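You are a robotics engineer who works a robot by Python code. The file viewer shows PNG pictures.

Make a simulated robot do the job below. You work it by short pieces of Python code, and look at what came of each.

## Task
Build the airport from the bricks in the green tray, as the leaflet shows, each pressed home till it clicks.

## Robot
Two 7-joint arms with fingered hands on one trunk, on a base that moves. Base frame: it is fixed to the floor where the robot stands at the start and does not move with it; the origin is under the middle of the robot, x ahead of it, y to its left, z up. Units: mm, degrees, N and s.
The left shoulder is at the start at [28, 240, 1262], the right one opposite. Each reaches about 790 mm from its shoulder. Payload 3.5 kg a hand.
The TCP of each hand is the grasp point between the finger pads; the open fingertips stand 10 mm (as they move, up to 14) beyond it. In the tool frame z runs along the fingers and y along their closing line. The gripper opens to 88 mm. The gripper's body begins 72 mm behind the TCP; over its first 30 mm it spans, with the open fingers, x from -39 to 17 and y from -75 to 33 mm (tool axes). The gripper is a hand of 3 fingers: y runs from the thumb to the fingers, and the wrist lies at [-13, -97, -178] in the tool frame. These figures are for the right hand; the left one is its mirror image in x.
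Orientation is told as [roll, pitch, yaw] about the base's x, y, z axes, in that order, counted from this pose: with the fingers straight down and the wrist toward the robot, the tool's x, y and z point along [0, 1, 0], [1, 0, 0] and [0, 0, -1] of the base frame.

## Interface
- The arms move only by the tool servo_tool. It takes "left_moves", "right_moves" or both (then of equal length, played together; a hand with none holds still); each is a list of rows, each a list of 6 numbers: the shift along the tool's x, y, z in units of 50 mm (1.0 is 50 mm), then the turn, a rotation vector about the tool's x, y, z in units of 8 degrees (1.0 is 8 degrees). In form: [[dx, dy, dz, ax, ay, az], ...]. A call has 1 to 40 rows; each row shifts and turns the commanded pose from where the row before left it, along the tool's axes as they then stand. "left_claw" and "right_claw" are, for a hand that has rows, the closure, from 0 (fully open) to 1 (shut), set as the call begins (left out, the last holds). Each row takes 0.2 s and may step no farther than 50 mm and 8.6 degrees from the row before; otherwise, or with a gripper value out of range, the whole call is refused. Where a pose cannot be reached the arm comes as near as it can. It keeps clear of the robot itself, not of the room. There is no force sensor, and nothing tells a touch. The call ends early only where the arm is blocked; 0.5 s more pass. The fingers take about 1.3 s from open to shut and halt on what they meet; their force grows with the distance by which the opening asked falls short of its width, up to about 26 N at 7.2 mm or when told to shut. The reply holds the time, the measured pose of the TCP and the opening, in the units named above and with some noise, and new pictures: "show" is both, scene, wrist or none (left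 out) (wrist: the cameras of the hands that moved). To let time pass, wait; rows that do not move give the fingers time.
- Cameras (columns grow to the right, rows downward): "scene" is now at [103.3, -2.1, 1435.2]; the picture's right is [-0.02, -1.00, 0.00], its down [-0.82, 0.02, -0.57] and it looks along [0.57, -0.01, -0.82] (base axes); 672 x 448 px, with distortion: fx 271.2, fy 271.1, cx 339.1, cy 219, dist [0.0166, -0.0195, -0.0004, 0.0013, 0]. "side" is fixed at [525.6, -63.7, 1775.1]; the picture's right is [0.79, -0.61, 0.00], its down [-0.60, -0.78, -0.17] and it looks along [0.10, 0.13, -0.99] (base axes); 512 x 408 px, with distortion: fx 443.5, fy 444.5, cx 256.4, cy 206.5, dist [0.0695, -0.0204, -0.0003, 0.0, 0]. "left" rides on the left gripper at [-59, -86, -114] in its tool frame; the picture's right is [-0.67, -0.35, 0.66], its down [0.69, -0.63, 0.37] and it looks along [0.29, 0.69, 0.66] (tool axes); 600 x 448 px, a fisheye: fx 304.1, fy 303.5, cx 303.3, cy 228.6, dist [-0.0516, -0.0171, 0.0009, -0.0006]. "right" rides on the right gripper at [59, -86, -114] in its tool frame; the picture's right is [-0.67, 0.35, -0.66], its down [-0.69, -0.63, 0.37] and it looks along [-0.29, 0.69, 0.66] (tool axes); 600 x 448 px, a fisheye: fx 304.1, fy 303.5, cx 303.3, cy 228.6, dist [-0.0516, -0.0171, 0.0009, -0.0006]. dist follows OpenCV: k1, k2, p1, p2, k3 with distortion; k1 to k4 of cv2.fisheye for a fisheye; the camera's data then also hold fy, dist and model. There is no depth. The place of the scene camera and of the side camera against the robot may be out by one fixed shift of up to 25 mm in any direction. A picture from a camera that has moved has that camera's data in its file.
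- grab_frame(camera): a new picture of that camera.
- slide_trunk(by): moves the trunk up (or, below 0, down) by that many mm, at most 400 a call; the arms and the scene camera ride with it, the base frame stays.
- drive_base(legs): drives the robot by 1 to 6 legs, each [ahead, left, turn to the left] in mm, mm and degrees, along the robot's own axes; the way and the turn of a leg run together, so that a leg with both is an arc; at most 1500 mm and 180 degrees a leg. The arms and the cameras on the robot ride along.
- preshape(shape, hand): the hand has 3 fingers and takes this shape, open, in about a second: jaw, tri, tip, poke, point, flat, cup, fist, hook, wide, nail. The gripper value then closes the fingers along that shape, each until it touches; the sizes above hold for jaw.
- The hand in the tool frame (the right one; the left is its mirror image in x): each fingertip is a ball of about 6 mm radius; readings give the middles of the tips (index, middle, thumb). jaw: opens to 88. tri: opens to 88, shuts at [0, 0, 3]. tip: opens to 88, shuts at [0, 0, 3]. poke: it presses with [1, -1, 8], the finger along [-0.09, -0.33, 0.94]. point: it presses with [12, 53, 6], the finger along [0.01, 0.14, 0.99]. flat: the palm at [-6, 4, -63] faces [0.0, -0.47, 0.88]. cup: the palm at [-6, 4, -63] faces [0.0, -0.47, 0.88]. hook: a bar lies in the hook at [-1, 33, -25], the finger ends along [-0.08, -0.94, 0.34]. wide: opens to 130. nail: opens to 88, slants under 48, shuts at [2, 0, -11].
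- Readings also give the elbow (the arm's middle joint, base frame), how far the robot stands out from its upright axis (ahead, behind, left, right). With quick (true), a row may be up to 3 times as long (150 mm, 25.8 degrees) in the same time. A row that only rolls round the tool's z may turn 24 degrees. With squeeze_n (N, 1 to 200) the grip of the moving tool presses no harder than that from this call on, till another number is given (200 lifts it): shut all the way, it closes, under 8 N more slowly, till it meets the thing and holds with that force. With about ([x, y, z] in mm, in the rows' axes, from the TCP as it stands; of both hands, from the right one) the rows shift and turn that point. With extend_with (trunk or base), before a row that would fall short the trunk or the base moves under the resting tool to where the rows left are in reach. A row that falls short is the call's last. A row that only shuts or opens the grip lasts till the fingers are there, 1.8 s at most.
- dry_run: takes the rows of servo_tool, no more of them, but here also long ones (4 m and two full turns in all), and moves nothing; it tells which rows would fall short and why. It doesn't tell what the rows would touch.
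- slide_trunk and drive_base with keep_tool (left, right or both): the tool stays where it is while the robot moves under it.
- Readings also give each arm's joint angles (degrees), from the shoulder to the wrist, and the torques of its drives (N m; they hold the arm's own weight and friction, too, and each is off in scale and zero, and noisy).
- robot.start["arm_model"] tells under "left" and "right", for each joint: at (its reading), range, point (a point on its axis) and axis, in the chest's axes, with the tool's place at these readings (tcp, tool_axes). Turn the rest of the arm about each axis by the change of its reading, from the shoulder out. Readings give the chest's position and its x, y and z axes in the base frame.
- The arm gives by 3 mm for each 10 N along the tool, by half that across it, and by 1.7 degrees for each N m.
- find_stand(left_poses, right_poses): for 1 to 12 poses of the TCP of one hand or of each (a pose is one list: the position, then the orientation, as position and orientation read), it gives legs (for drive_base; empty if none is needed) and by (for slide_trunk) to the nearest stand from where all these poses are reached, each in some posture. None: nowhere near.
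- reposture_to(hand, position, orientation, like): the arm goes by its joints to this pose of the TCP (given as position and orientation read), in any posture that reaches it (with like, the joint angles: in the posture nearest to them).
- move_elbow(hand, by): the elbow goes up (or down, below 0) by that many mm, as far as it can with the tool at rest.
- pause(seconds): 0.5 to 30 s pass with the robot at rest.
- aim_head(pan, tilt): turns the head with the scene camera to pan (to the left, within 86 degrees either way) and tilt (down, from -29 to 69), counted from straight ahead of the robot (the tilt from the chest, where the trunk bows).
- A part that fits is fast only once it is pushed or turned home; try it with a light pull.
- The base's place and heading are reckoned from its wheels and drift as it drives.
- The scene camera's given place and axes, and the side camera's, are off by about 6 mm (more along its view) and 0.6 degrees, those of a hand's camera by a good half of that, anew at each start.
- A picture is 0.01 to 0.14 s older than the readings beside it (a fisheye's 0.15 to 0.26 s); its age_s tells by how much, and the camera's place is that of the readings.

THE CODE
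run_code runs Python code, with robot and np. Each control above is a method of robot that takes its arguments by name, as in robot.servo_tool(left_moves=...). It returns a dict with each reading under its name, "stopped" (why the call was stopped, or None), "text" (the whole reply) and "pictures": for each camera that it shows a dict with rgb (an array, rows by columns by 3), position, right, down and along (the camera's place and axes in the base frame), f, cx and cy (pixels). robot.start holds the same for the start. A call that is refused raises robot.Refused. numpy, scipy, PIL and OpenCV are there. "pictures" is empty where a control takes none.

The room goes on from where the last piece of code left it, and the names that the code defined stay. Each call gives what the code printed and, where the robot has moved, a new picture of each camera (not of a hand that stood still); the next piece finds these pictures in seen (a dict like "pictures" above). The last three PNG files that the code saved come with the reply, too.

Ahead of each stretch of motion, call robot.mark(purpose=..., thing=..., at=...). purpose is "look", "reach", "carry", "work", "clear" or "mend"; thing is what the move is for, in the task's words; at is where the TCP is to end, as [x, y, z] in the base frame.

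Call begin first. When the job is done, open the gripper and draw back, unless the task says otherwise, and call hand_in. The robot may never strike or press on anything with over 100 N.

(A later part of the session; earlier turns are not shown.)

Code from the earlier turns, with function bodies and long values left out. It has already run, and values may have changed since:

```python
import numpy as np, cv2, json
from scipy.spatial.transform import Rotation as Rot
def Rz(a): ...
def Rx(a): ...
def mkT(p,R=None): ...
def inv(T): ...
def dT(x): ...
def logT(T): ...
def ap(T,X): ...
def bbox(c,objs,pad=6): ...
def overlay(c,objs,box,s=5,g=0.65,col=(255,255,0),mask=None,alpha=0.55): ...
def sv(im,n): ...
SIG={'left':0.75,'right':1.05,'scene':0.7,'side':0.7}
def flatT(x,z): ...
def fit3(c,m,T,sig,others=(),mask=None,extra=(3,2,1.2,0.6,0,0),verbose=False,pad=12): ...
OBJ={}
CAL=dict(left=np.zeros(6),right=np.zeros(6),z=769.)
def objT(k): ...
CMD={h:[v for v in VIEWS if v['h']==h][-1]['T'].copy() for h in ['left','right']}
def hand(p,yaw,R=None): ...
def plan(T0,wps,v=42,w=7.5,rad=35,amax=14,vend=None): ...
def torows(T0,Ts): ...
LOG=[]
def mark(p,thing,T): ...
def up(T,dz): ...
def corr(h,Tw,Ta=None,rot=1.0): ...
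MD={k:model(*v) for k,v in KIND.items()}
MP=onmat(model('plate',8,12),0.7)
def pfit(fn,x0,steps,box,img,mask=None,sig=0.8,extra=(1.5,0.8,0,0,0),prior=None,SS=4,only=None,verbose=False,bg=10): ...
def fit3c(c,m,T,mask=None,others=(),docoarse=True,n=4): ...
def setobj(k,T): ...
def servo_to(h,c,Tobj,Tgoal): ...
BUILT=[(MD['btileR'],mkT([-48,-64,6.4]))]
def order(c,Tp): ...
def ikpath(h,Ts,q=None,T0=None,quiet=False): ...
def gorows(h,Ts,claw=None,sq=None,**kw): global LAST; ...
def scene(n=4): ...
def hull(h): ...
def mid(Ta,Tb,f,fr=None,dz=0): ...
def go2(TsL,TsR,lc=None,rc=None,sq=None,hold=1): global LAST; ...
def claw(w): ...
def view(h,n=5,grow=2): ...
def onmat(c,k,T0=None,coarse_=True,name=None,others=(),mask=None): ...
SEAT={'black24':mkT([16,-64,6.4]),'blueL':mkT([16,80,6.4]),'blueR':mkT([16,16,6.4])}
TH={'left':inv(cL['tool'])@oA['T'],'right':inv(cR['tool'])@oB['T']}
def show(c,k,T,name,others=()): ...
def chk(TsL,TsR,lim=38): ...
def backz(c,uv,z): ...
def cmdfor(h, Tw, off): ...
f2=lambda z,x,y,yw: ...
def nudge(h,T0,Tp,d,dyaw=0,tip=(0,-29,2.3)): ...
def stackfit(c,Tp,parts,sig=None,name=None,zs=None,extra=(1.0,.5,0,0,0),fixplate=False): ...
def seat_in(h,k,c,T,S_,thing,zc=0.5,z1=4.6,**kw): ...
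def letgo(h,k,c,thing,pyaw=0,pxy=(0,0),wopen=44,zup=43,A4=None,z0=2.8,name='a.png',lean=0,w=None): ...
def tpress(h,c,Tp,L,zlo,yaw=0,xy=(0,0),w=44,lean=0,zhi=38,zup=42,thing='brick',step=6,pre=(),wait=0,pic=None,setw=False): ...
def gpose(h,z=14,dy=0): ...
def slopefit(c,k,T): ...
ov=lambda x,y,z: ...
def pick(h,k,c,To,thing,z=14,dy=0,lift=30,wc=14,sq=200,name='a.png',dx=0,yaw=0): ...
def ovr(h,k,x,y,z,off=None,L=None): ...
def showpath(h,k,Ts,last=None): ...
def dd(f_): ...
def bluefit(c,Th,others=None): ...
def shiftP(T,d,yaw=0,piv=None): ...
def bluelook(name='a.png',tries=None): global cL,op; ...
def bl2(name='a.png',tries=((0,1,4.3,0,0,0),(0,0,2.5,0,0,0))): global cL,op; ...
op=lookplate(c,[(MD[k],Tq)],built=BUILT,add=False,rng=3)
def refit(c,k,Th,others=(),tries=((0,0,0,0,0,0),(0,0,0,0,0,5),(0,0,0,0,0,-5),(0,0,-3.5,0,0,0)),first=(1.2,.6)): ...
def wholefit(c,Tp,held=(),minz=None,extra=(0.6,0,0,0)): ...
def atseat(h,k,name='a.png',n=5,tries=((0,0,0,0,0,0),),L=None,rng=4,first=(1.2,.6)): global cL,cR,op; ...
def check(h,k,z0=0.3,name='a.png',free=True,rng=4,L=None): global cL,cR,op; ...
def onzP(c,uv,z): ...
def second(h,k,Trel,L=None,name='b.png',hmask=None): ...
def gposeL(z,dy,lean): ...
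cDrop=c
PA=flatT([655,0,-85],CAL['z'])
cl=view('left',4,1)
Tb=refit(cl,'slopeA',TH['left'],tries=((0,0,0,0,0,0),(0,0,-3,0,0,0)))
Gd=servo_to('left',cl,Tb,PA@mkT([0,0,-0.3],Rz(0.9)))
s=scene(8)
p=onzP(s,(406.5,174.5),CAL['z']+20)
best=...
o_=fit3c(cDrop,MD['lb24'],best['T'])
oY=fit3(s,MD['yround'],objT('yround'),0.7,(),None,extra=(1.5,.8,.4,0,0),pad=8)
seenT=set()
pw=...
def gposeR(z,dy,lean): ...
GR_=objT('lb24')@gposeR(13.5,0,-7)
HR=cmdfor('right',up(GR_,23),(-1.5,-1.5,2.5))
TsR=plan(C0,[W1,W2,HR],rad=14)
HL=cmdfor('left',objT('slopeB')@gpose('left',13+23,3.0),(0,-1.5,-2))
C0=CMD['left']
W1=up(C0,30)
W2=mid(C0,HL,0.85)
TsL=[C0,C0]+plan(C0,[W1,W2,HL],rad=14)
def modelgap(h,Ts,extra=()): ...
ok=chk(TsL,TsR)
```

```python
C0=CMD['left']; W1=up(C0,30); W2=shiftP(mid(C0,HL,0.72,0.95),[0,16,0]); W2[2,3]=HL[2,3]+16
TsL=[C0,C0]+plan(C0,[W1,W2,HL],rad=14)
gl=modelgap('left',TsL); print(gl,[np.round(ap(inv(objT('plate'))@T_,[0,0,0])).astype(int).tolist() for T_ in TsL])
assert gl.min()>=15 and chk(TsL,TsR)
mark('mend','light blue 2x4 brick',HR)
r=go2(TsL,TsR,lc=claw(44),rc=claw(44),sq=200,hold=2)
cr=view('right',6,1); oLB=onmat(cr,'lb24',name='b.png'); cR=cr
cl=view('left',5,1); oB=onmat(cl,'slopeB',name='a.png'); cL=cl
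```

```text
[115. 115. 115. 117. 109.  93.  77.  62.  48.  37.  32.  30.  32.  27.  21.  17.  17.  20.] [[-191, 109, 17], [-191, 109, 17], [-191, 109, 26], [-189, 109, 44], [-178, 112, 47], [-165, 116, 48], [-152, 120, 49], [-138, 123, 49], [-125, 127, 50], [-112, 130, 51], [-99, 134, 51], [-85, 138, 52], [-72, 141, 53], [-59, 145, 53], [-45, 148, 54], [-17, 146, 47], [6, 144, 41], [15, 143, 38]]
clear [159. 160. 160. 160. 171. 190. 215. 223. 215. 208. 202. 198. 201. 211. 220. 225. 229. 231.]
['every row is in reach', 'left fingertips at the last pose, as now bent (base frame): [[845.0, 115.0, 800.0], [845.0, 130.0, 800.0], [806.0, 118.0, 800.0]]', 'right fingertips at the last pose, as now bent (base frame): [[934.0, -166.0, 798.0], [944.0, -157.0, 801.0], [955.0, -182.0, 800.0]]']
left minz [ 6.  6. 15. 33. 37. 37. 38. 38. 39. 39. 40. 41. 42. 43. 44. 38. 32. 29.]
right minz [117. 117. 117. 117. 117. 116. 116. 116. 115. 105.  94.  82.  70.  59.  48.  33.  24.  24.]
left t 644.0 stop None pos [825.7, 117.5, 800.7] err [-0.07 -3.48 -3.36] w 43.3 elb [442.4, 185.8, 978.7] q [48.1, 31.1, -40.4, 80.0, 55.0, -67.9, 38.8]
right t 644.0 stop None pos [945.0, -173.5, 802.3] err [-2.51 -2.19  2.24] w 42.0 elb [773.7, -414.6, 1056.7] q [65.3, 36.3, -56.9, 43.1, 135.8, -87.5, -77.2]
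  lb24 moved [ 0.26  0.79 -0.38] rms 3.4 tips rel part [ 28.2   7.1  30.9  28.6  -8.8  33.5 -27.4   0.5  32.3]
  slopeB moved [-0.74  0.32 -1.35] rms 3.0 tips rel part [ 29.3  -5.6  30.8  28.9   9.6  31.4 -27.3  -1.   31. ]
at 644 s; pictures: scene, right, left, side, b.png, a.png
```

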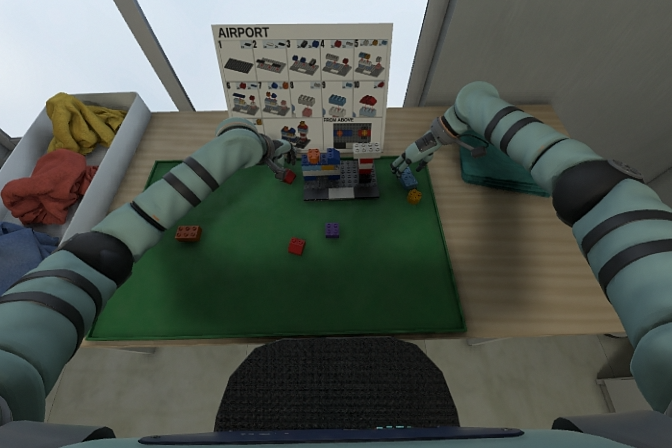

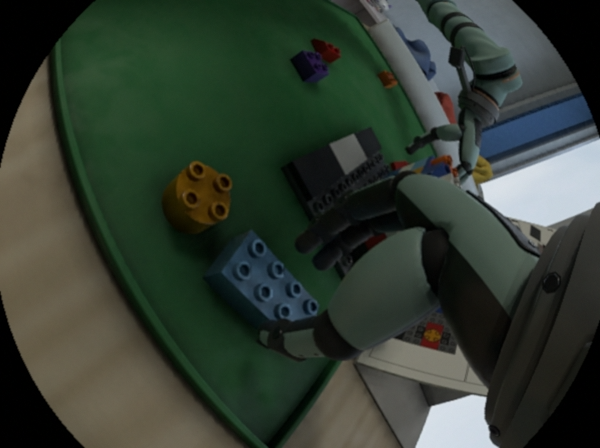

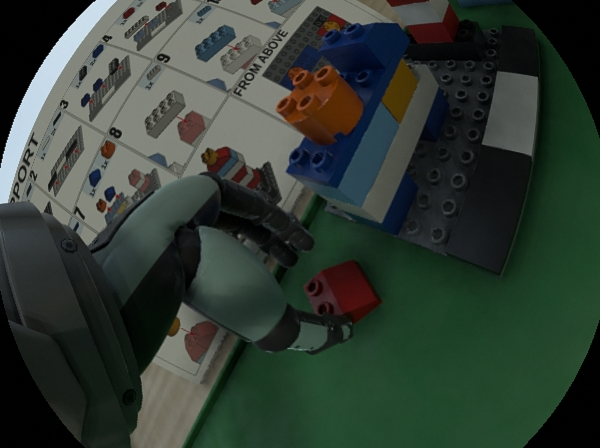

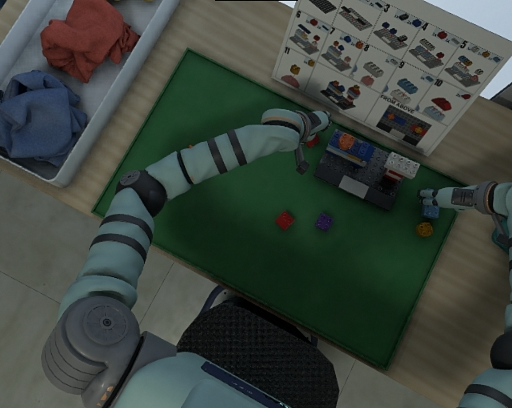

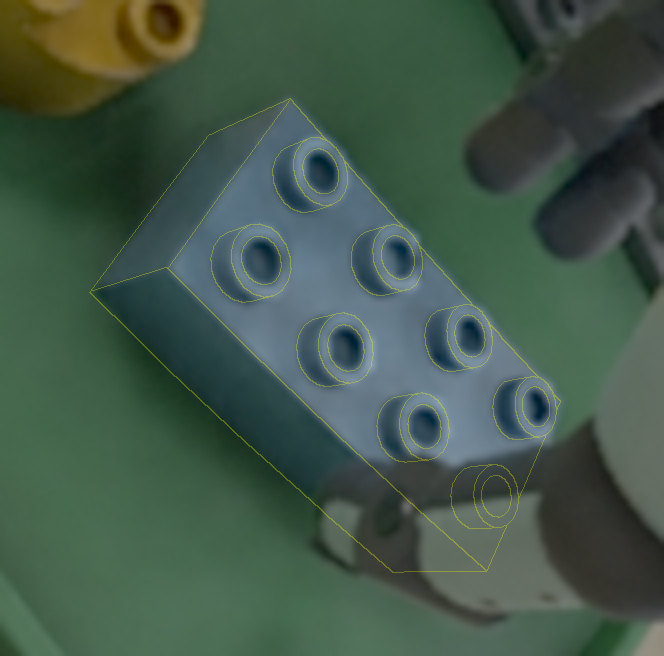

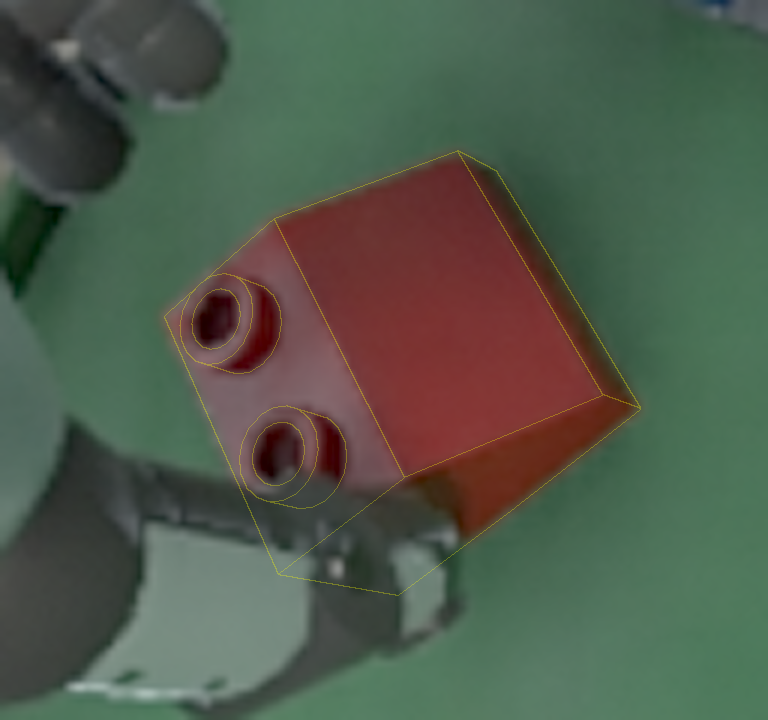

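```python
setobj('slopeB',oB['T'])
o_=stackfit(cl,objT('plate'),['blueL','w26','lb23','blueplate','oround'],name='b.png')
k='lb24'; To=oLB['T']; setobj(k,To)
G_=To@gposeR(13.0,0,-7); G2=corr('right',G_,Ta=cR['tool']); mark('mend','light blue 2x4 brick',G2)
gorows('right',plan(CMD['right'],[up(G2,10),G2],rad=5,amax=8))
r=gorows('right',[G2]*5+plan(G2,[up(G2,32)],v=14,amax=7)+[up(G2,32)]*2,claw=claw(14),sq=13)
c=view('right',4,1); TH['right']=inv(G_)@To
Tb=refit(c,k,TH['right'],tries=((0,0,0,0,0,0),(0,0,-3,0,0,0))); TH['right']=inv(c['tool'])@Tb; show(c,k,Tb,'a.png')
```

```text
stack [-1.17  1.62 -0.26 -0.11  0.09  0.05] {'blueL': np.float64(0.61), 'w26': np.float64(-0.6), 'lb23': np.float64(0.87), 'blueplate': np.float64(-0.49), 'oround': np.float64(-0.16)} sd [0.13 0.13 0.22 0.22 0.02] 3.92
right t 644.8 stop None pos [944.8, -173.2, 779.6] err [-2.19 -1.48  1.84] w 42.0 tips [[6.5, 28.0, 3.7], [-9.7, 28.2, 3.1], [0.3, -27.7, 2.9]] tq [14.78, 4.82, 0.64, 1.61, 0.42, 0.01, -0.01]
right t 647.8 stop None pos [945.6, -172.8, 813.1] err [-1.39 -1.08  3.34] w 27.3 tips [[5.1, 18.6, 2.1], [-9.0, 20.0, 3.5], [-0.3, -18.4, 1.4]] tq [14.63, 4.17, 1.39, 1.01, 0.56, -0.1, -0.07]
 refit [ 0.26  0.03 -0.61  0.09  0.46  0.84] [3.0, 3.1] tips [ 18.6   6.   11.   19.8  -8.2  11.4 -18.4   1.3  12.1]
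at 648 s; pictures: scene, right, side, b.png, a.png
```

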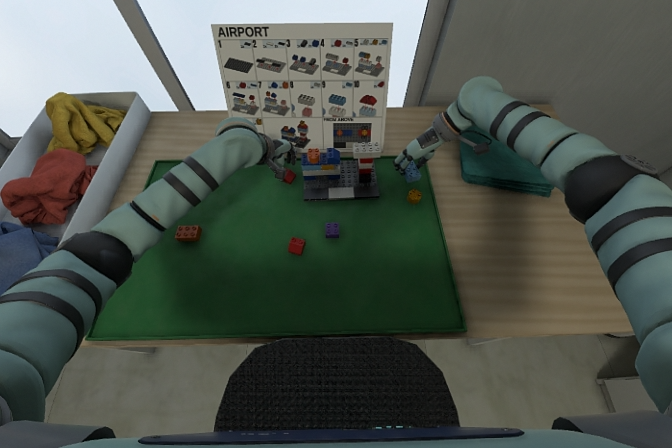

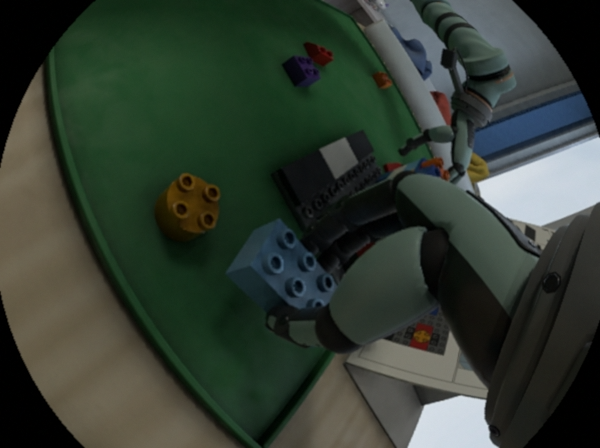

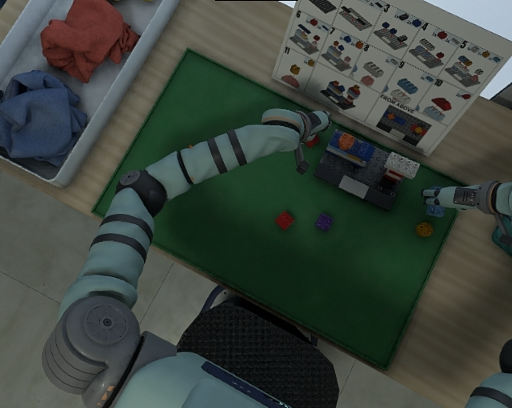

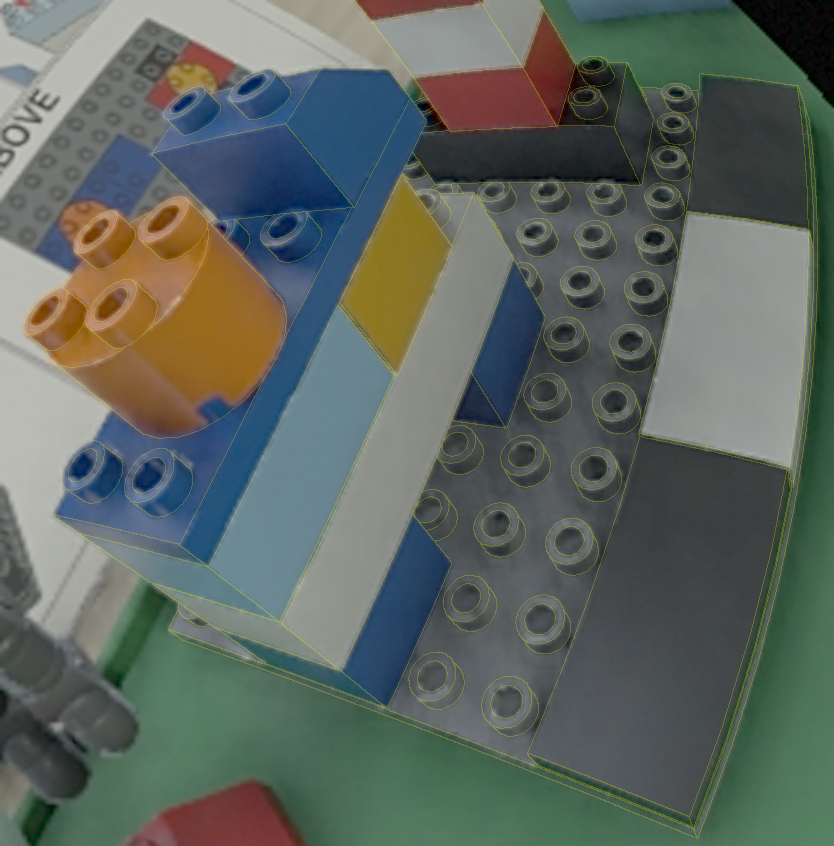

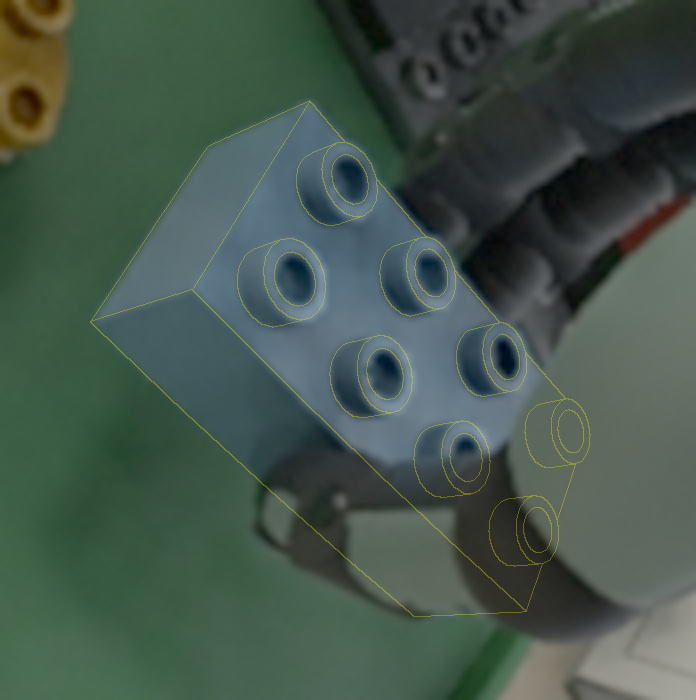

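```python
A=ovr('right',k,0,0,14,off=(-1.2,-2.0,2.4)); C0=CMD['right']
W1=mid(C0,A,0.14,0.5); W1[2,3]=A[2,3]+11; W2=mid(C0,A,0.92,0.97); W2[2,3]=A[2,3]+10
TsR=plan(C0,[W1,W2,A],rad=12,v=26,w=6.5,amax=8,vend=8); showpath('right',k,TsR)
print([round(logT(inv(objT('plate'))@T_@TH['right'])[5]) for T_ in TsR],modelgap('right',TsR))
assert chk([CMD['left']],TsR)
mark('carry','light blue 2x4 brick',A)
r=gorows('right',TsR+[A]*2)
c,T,S_=atseat('right',k,tries=((0,0,0,0,0,0),(0,0,-2,0,0,0)))
```

```text
[[-4, -173, 32], [-4, -172, 38], [-4, -171, 48], [-3, -169, 59], [-3, -167, 70], [-3, -165, 81], [-2, -164, 92], [-2, -162, 103], [-2, -160, 114], [-1, -157, 124], [1, -148, 125], [3, -137, 125], [5, -126, 125], [7, -115, 125], [10, -104, 124], [12, -94, 124], [14, -83, 124], [16, -73, 123], [17, -66, 118], [18, -63, 114]]
[104, 101, 96, 89, 83, 77, 71, 65, 59, 52, 46, 40, 34, 28, 22, 16, 9, 4, 1, 0] [29. 27. 24. 23. 21. 21. 25. 31. 34. 37. 32. 26. 23. 21. 21. 21. 22. 22. 18. 14.]
clear [230. 229. 228. 228. 229. 225. 222. 220. 220. 219. 212. 205. 198. 190. 169. 149. 130. 115. 103.  97.]
['every row is in reach', 'left fingertips at the last pose, as now bent (base frame): [[855.0, 115.0, 799.0], [855.0, 129.0, 799.0], [798.0, 119.0, 799.0]]', 'right fingertips at the last pose, as now bent (base frame): [[932.0, -50.0, 893.0], [938.0, -62.0, 895.0], [899.0, -71.0, 895.0]]']
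left minz [29. 29. 29. 29. 29. 29. 29. 29. 29. 29. 29. 29. 29. 29. 29. 29. 29. 29. 29. 29.]
right minz [ 36.  41.  51.  62.  73.  84.  95. 106. 117. 127. 128. 128. 128. 127. 127. 127. 127. 126. 121. 117.]
right t 652.9 stop None pos [916.4, -61.1, 896.1] err [-2.14 -0.48  2.43] w 26.2 tips [[5.1, 18.6, 2.1], [-9.0, 20.0, 3.5], [-1.4, -19.8, 2.6]] tq [14.48, 3.57, 2.47, 0.18, -0.25, -0.2, -0.04]
 plate search [-1.5   0.5   0.75] [874.23 -13.61 765.25  -0.23  -0.3   26.28] rms 3.14
 whole [ 0.06  0.05 -0.02  0.22  0.33 -0.  ] 3.48
 refit [-0.09  0.1  -0.32  1.06 -0.38  0.16] [4.1, 4.1] tips [ 18.8   6.1  11.1  20.   -8.1  11.8 -19.7   0.2  11.5]
 rel seat [ 0.75  1.31 14.63  1.47 -0.89  0.69] | by hold [ 0.76  1.28 15.06  0.4  -0.52  0.53]
at 653 s; pictures: scene, right, side, a.png
```

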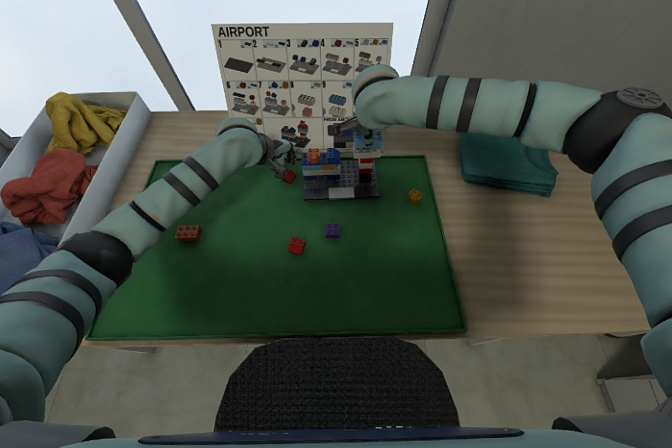

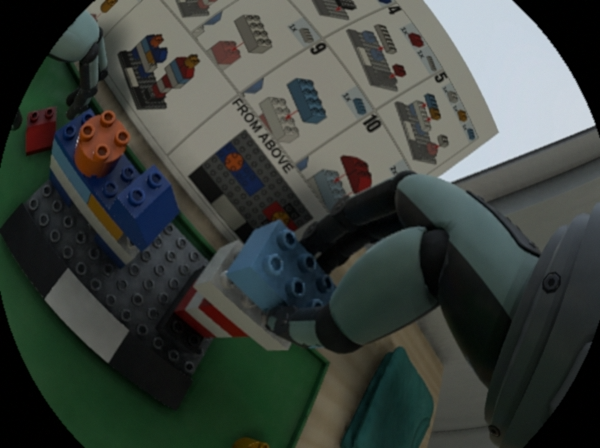

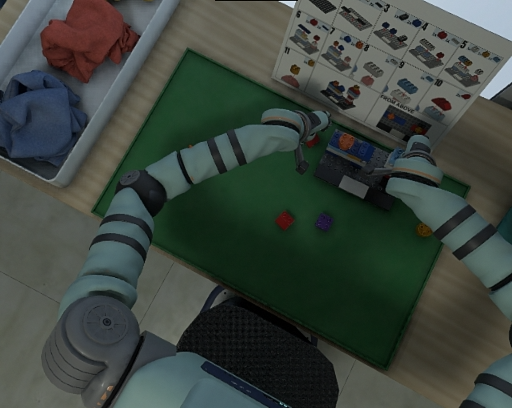

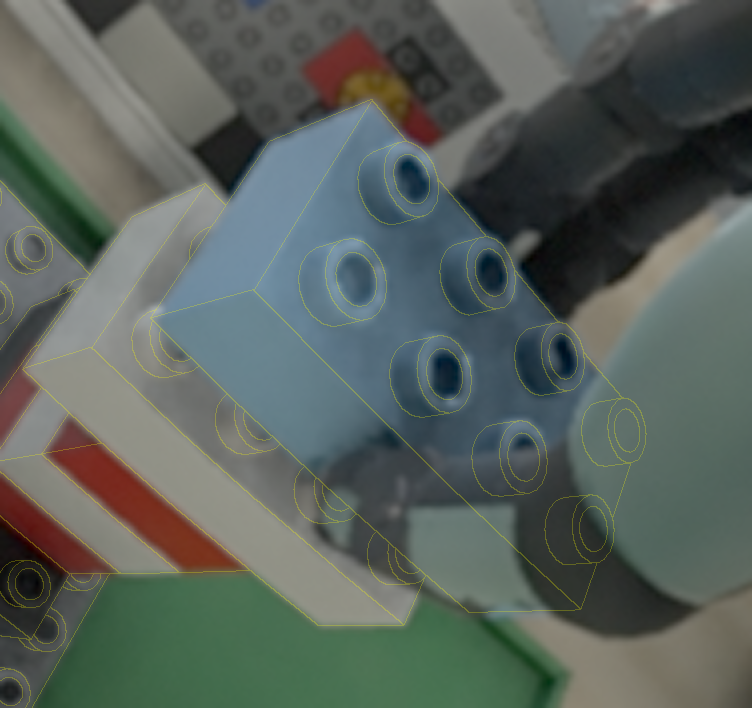

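```python
def approach(h,k,c,T,S_,thing,z=5.9,**kw):
    A1=servo_to(h,c,T,S_@mkT([0,0,z])); mark('carry',thing,A1)
    n=2 if np.degrees(Rot.from_matrix(A1[:3,:3]@CMD[h][:3,:3].T).magnitude())<8 else 3
    r=gorows(h,[mid(CMD[h],A1,(i+1)/n) for i in range(n)]+[A1]*2)
    return atseat(h,k,**kw)
c,T,S_=approach('right',k,c,T,S_,'light blue 2x4 brick',z=5.8,n=8)
```

```text
right t 653.8 stop None pos [916.9, -63.0, 887.7] err [-1.6  -1.28  2.9 ] w 26.2 tips [[5.1, 18.6, 2.1], [-9.0, 20.0, 3.5], [-1.4, -19.8, 2.6]] tq [14.73, 3.17, 2.39, 0.37, -0.26, -0.2, -0.05]
 plate search [0.   1.5  0.25] [873.33 -12.45 765.98  -0.16  -0.1   26.42] rms 3.11
 whole [-0.01  0.04  0.01  0.24  0.28 -0.06] 3.45
 refit [ 0.15 -0.01 -0.18  0.18 -0.02  0.17] [3.5] tips [ 18.6   6.1  11.4  19.7  -8.   12.1 -19.9   0.4  11.8]
 rel seat [-0.18 -1.94  6.07  0.26  0.07 -0.07] | by hold [-0.26 -1.99  6.15  0.08  0.09 -0.24]
at 654 s; pictures: scene, right, side, a.png
```

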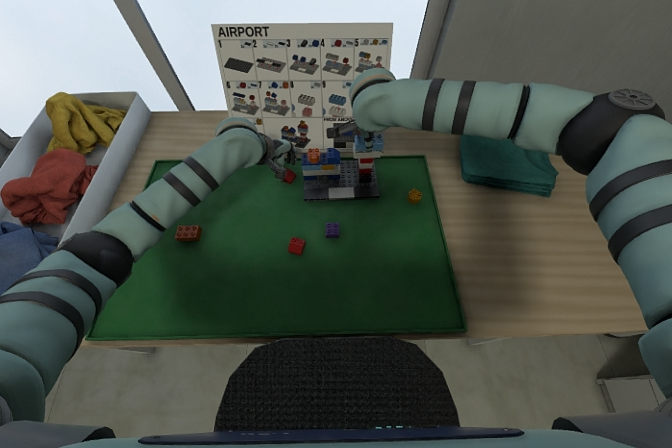

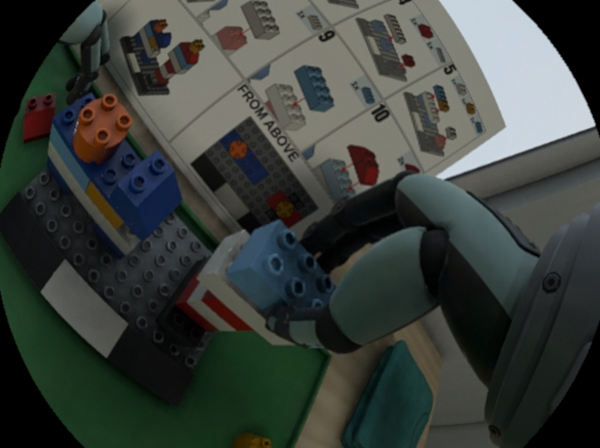

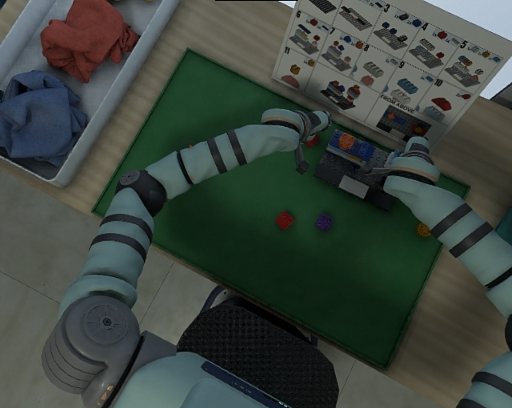

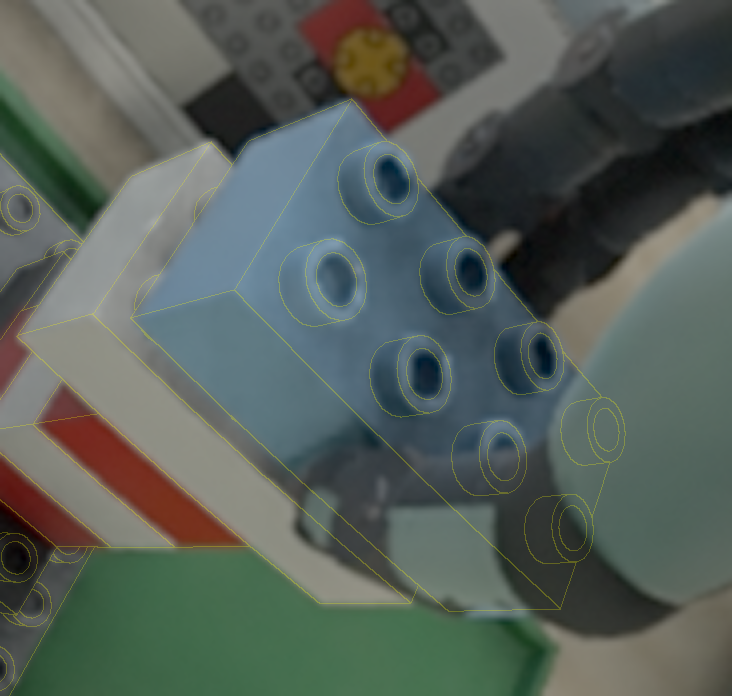

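```python
c,T,S_=approach('right',k,c,T,S_,'light blue 2x4 brick',z=5.0,n=8)
```

```text
right t 654.7 stop None pos [915.7, -61.1, 887.5] err [-2.05 -1.25  3.77] w 26.2 tips [[5.1, 18.6, 2.1], [-9.0, 20.0, 3.5], [-1.4, -19.8, 2.6]] tq [14.82, 3.58, 2.36, 0.54, -0.29, -0.23, -0.03]
 plate search [ 0.5 -0.5  0. ] [873.38 -12.58 766.83  -0.22  -0.25  26.31] rms 3.15
 whole [ 0.03  0.08 -0.    0.32  0.3   0.01] 3.5
 refit [ 0.15 -0.07 -0.15  0.08 -0.08  0.02] [3.8] tips [ 18.6   6.1  11.4  19.7  -8.   12.1 -20.    0.4  11.9]
 rel seat [ 0.24  0.54  4.47 -0.19  0.1  -0.03] | by hold [ 0.16  0.55  4.54 -0.27  0.18 -0.05]
at 655 s; pictures: scene, side, a.png
```

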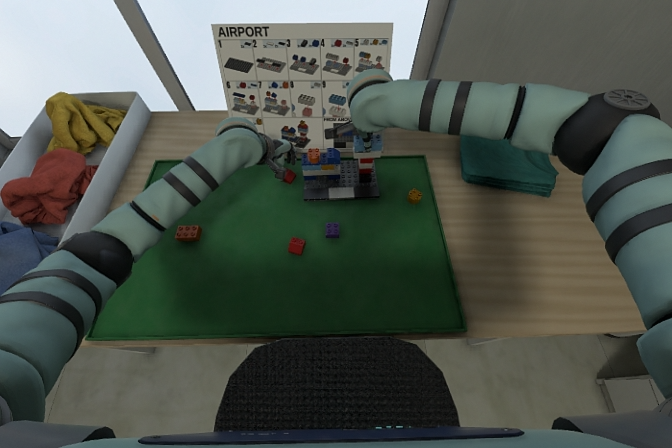

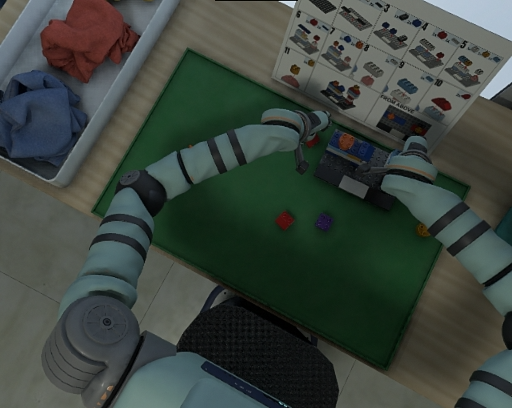

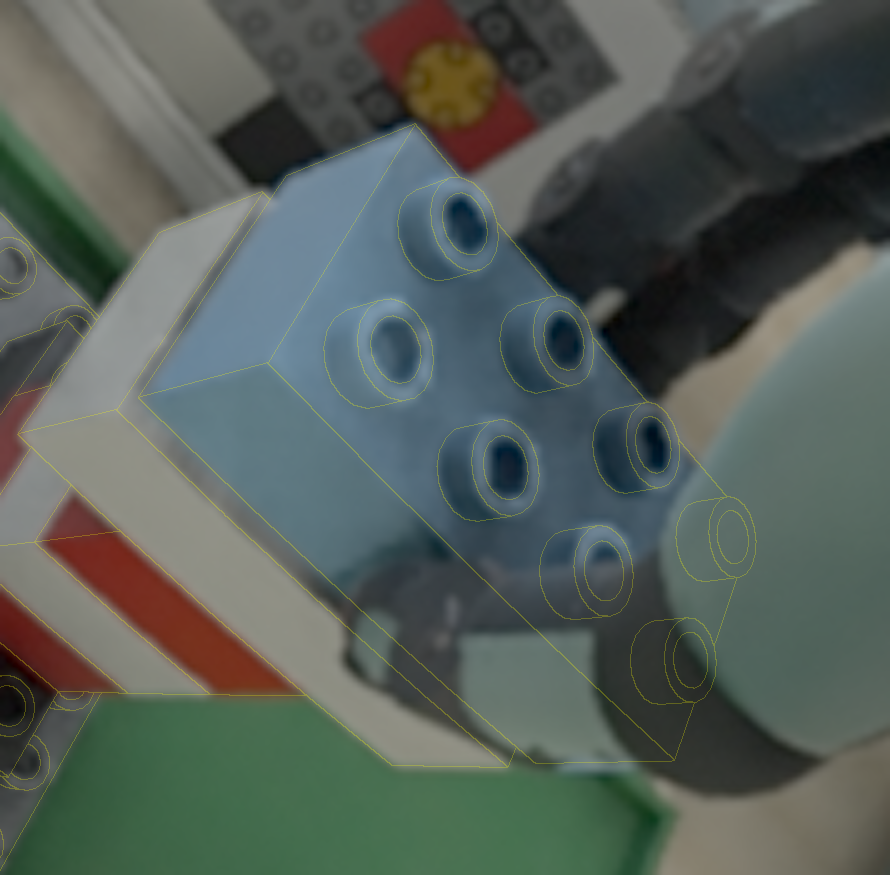

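```python
c,T,S_=seat_in('right',k,c,T,S_,'light blue 2x4 brick',zc=0.6,z1=4.2,tries=((0,0,0,0,0,0),(0,0,1.5,0,0,0)))
```

```text
right t 655.6 stop None pos [915.3, -61.5, 885.7] err [-2.47 -1.    5.84] w 26.6 tips [[5.1, 18.6, 2.1], [-9.0, 20.0, 3.5], [-1.1, -18.9, 2.0]] tq [11.63, 1.9, 1.17, 0.09, 0.51, 0.04, -0.08]
 set force [ 0.8 -0.7  5.3]
 plate search [-0.5  -1.   -0.25] [873.1  -13.36 766.36  -0.2   -0.07  26.24] rms 3.3
 whole [ 0.02  0.09 -0.06  0.31  0.15 -0.02] 3.57
 refit [ 0.51 -0.29  0.2   0.72 -0.21  0.67] [3.7, 3.7] tips [ 18.2   6.3  11.   19.2  -7.9  11.8 -19.4   1.4  12.2]
 rel seat [ 0.58  0.4   3.25  0.52 -0.25  0.76] | by hold [ 0.3   0.46  2.74 -0.2  -0.03  0.1 ]
at 656 s; pictures: scene, side, a.png
```

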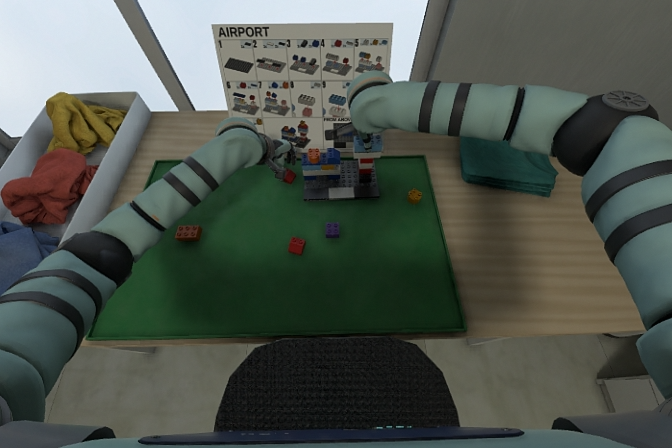

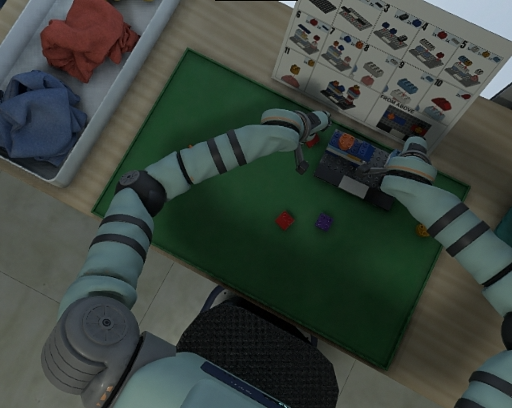

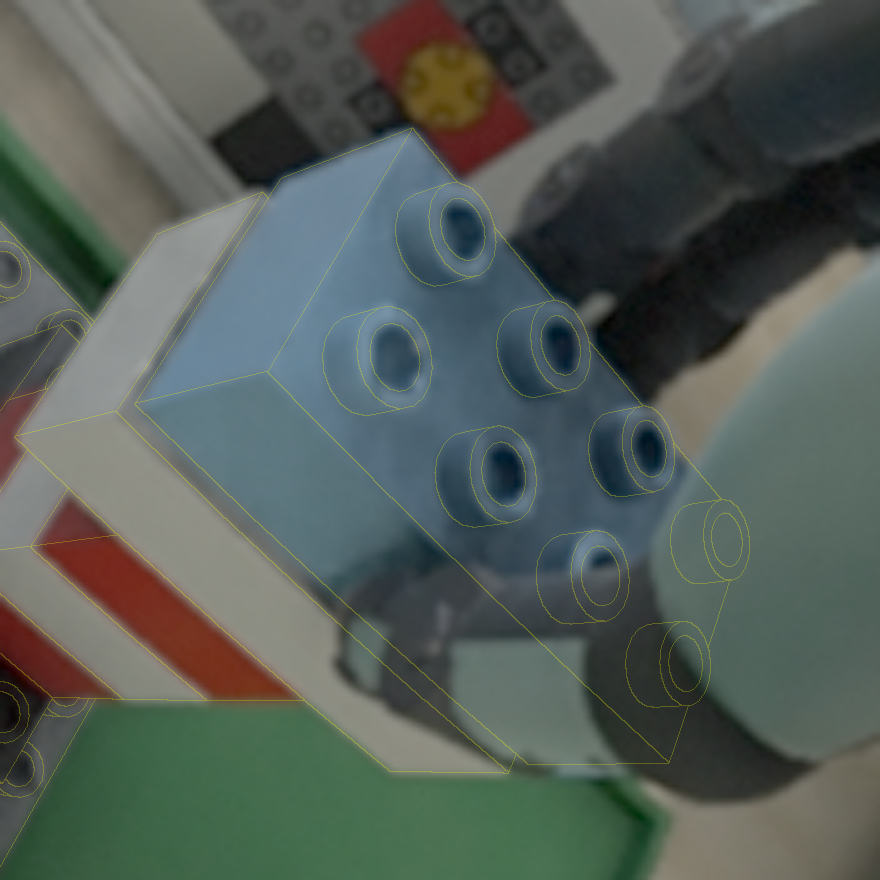

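```python
c,o=letgo('right',k,c,'light blue 2x4 brick',0,(0,0),zup=43)
def pairfit(c,k,ku,Tp,z0,L=None):
    """part against the one under it, both fitted freely"""
    L=SEAT[k] if L is None else L; S_=Tp@L
    rest=[(MP,Tp)]+[(m,Tp@l) for m,l in order(c,Tp) if not np.allclose(l,SEAT[ku])]
    fn=lambda x:(c,rest+[(MD[ku],Tp@SEAT[ku]@dT(x[:6])),(MD[k],Tp@SEAT[ku]@dT(x[:6])@inv(SEAT[ku])@L@dT(x[6:]))])
    x0=np.r_[np.zeros(8),z0,0,0,0]; box=bbox(c,fn(x0)[1][-2:],9); box=[max(box[0],0),max(box[1],0),min(box[2],600),min(box[3],448)]
    o=pfit(fn,x0,[.3,.3,.3,.6,.6,.6]*2,box,c['rgb'],c['mask'],SIG[c['h']],(0.8,.4,0,0,0),only=[len(rest),len(rest)+1],prior=(x0,[.5,.5,.3,.4,.4,.5,3,3,4,4,4,3]))
    print(' under',o['x'][:6].round(2),'part on it',o['x'][6:].round(2),'sd',o['sd'][6:].round(2),round(o['rms'],2)); return o
o2=pairfit(c,k,'w24',op['T'],3)
```

```text
right t 657.7 stop None pos [943.6, -50.9, 909.8] err [-1.31 -1.22  3.89] w 42.4 tips [[4.4, 28.8, 3.8], [-10.5, 28.5, 3.2], [-0.2, -27.6, 2.8]] tq [14.92, 3.04, 2.31, 0.53, -0.24, -0.08, 0.0]
 plate search [-0.5   0.   -0.25] [873.   -12.85 766.32  -0.01  -0.37  26.02] rms 3.19
 whole [-0.16  0.01  0.31  0.26  0.49  0.08] 3.4
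 free fit [-0.26  0.39  3.99 -0.11  0.37  0.22] 3.42
 on seat [ 0.02  0.03  3.6  -0.58  0.06  0.07] rms 3.42
 thumb [ 3.4 -0.4 38.7]
 under [-0.43  0.38  0.55  0.05  0.25  0.37] part on it [ 0.05  0.06  3.5  -0.13  0.11 -0.13] sd [0.13 0.11 0.25 0.21 0.23 0.12] 3.45
at 658 s; pictures: scene, right, side, a.png
```

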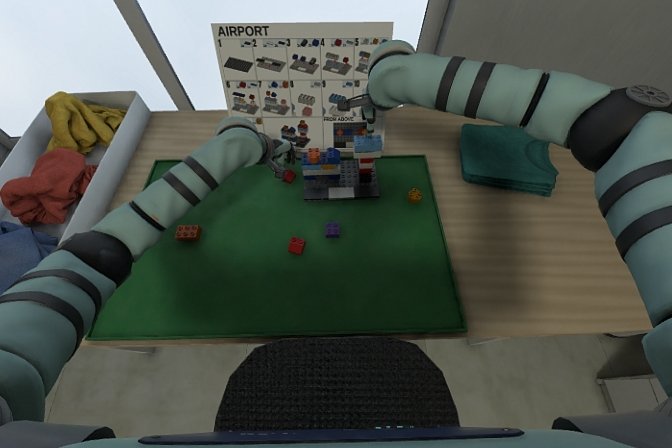

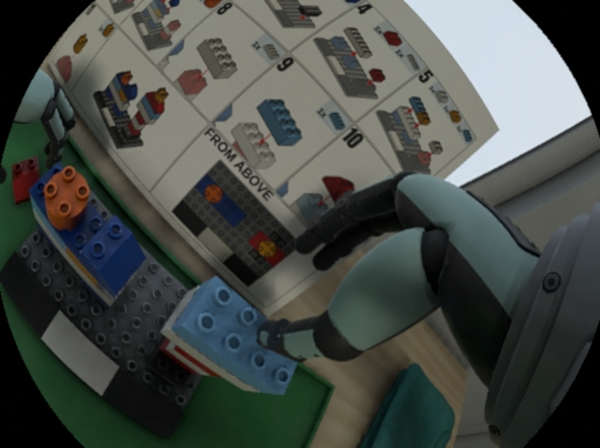

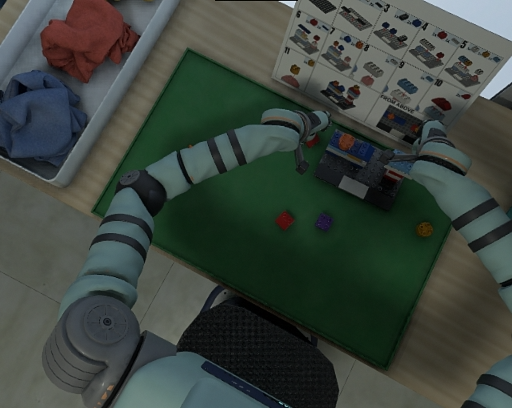

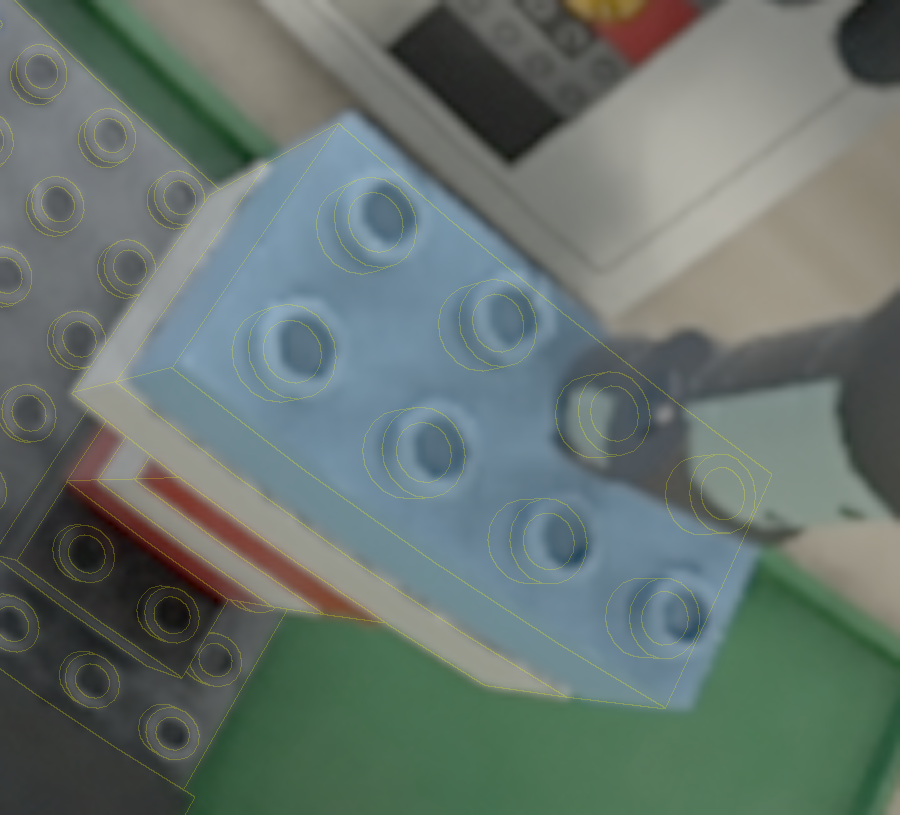

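```python
r0,r1=tpress('right',c,op['T'],SEAT[k],9.5,0,(-0.5,0),zhi=37,zup=42,thing='light blue 2x4 brick')
c,o=check('right',k,1.0); o2=pairfit(c,k,'w24',op['T'],o['x'][2])
```

```text
right t 659.7 stop None pos [940.7, -50.1, 895.5] err [-2.16  0.36 21.53] w 43.8 tips [[4.4, 28.8, 3.8], [-10.5, 28.5, 3.2], [-1.7, -27.0, 2.7]] tq [-7.3, -2.68, -7.18, 0.29, 2.47, -0.6, -0.29]
right t 661.0 stop None pos [941.0, -53.9, 908.6] err [-1.86 -3.44  2.13] w 44.3 tips [[4.4, 28.8, 3.8], [-10.5, 28.5, 3.2], [-0.4, -29.2, 3.4]] tq [14.84, 3.71, 2.4, 0.46, -0.24, -0.2, -0.01]
 press force [ 1.9 -2.  33.2] thumb over seat [ 1.2 -0.7 24.5]
 plate search [-1.   -1.   -0.25] [873.02 -14.03 765.52  -0.21  -0.01  25.85] rms 3.21
 whole [-0.15  0.03  0.36  0.35  0.21 -0.09] 3.42
 free fit [ 0.07  0.25  0.17 -0.34 -0.75  0.26] 3.25
 on seat [ 0.04  0.05  0.02 -0.66 -0.54  0.12] rms 3.21
 thumb [-1.2 -0.7 37.9]
 under [-0.34  0.46  0.16  0.42 -0.38  0.46] part on it [ 0.46  0.    0.1  -0.66 -0.27 -0.15] sd [0.13 0.1  0.24 0.21 0.23 0.12] 3.24
at 661 s; pictures: scene, side, a.png
```

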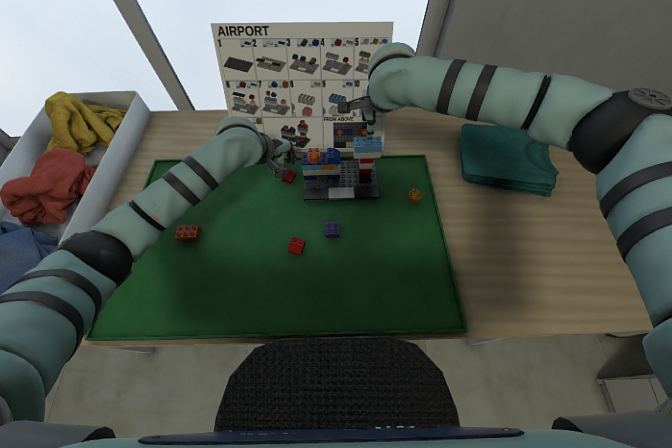

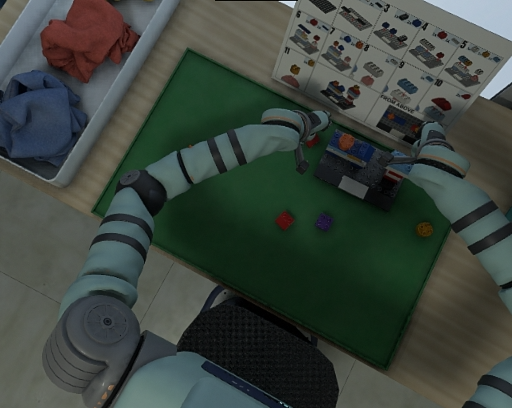

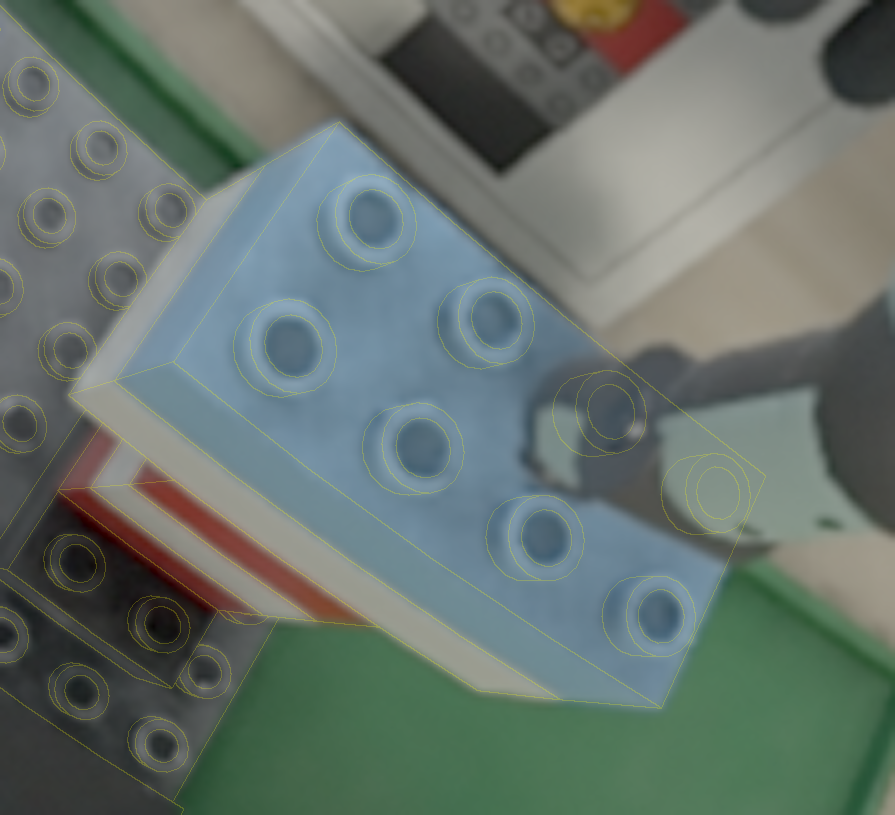

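```python
BUILT.append((MD['lb24'],SEAT['lb24']))
s=scene(8); o_=fit3(s,MD['slopeA'],objT('slopeA'),0.7,(),None,extra=(1.5,.8,.4,0,0),pad=8); print('slopeA',logT(o_['T'])[[0,1,5]],o_['rms'],OBJ['slopeA'])
if o_['rms']<7: OBJ['slopeA']=logT(o_['T'])[[0,1,5]]
SEAT['slopeA'],SEAT['slopeB']=mkT([16,-48,121.6],Rz(180)),mkT([16,-80,121.6])
k='slopeA'
def gflip(z,dy): return mkT([0,0,0],Rz(180))@gpose('right',z,-dy)
HR=cmdfor('right',objT(k)@gflip(13+23,2.5),(-1.0,-1.8,3.6))
C0=CMD['right']; W1=shiftP(mid(C0,HR,0.3),[-8,-32,0]); W1[2,3]=C0[2,3]; W2=shiftP(mid(C0,HR,0.93),[0,-6,0]); W2[2,3]=HR[2,3]+20
TsR=plan(C0,[W1,W2,HR],rad=22)
print([np.round(ap(inv(objT('plate'))@T_,[0,0,0])).astype(int).tolist() for T_ in TsR],modelgap('right',TsR))
print('purple',logT(inv(objT('plate'))@objT('purple'))[:2])
ok=chk([CMD['left']],TsR+[up(HR,-23)]); ikpath('right',[W1,W2,HR]); print(ok)
```

```text
slopeA [654.3    0.99 -81.96] 2.9703137742049055 [655.    0.  -84.1]
[[41, -62, 140], [27, -58, 140], [4, -52, 140], [-21, -46, 140], [-44, -31, 132], [-66, -10, 119], [-87, 11, 105], [-109, 32, 92], [-130, 52, 78], [-152, 73, 65], [-171, 92, 51], [-183, 104, 38], [-188, 110, 32]] [  5.   5.   4.   4.   9.  36.  52.  67.  65.  73.  88. 101. 107.]
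purple [-152.37   25.53]
clear [126. 125. 127. 129. 115.  94.  62.  38.  30.  24.  18.  28.  35.  46.]
['every row is in reach', 'left fingertips at the last pose, as now bent (base frame): [[855.0, 115.0, 799.0], [855.0, 129.0, 799.0], [798.0, 119.0, 799.0]]', 'right fingertips at the last pose, as now bent (base frame): [[645.0, 29.0, 775.0], [660.0, 31.0, 776.0], [658.0, -27.0, 775.0]]']
left minz [29. 29. 29. 29. 29. 29. 29. 29. 29. 29. 29. 29. 29. 29.]
right minz [131. 131. 131. 131. 123. 110.  96.  83.  69.  55.  42.  29.  23.   0.]
right q [ 73.  26. -87.  97.  64. -47.  37.] e 0.1 max 0.1 elbow uvz [ 553. -640. 1060.] wrist [ 582. -367.  976.]
False
at 661 s; pictures: scene, side
```

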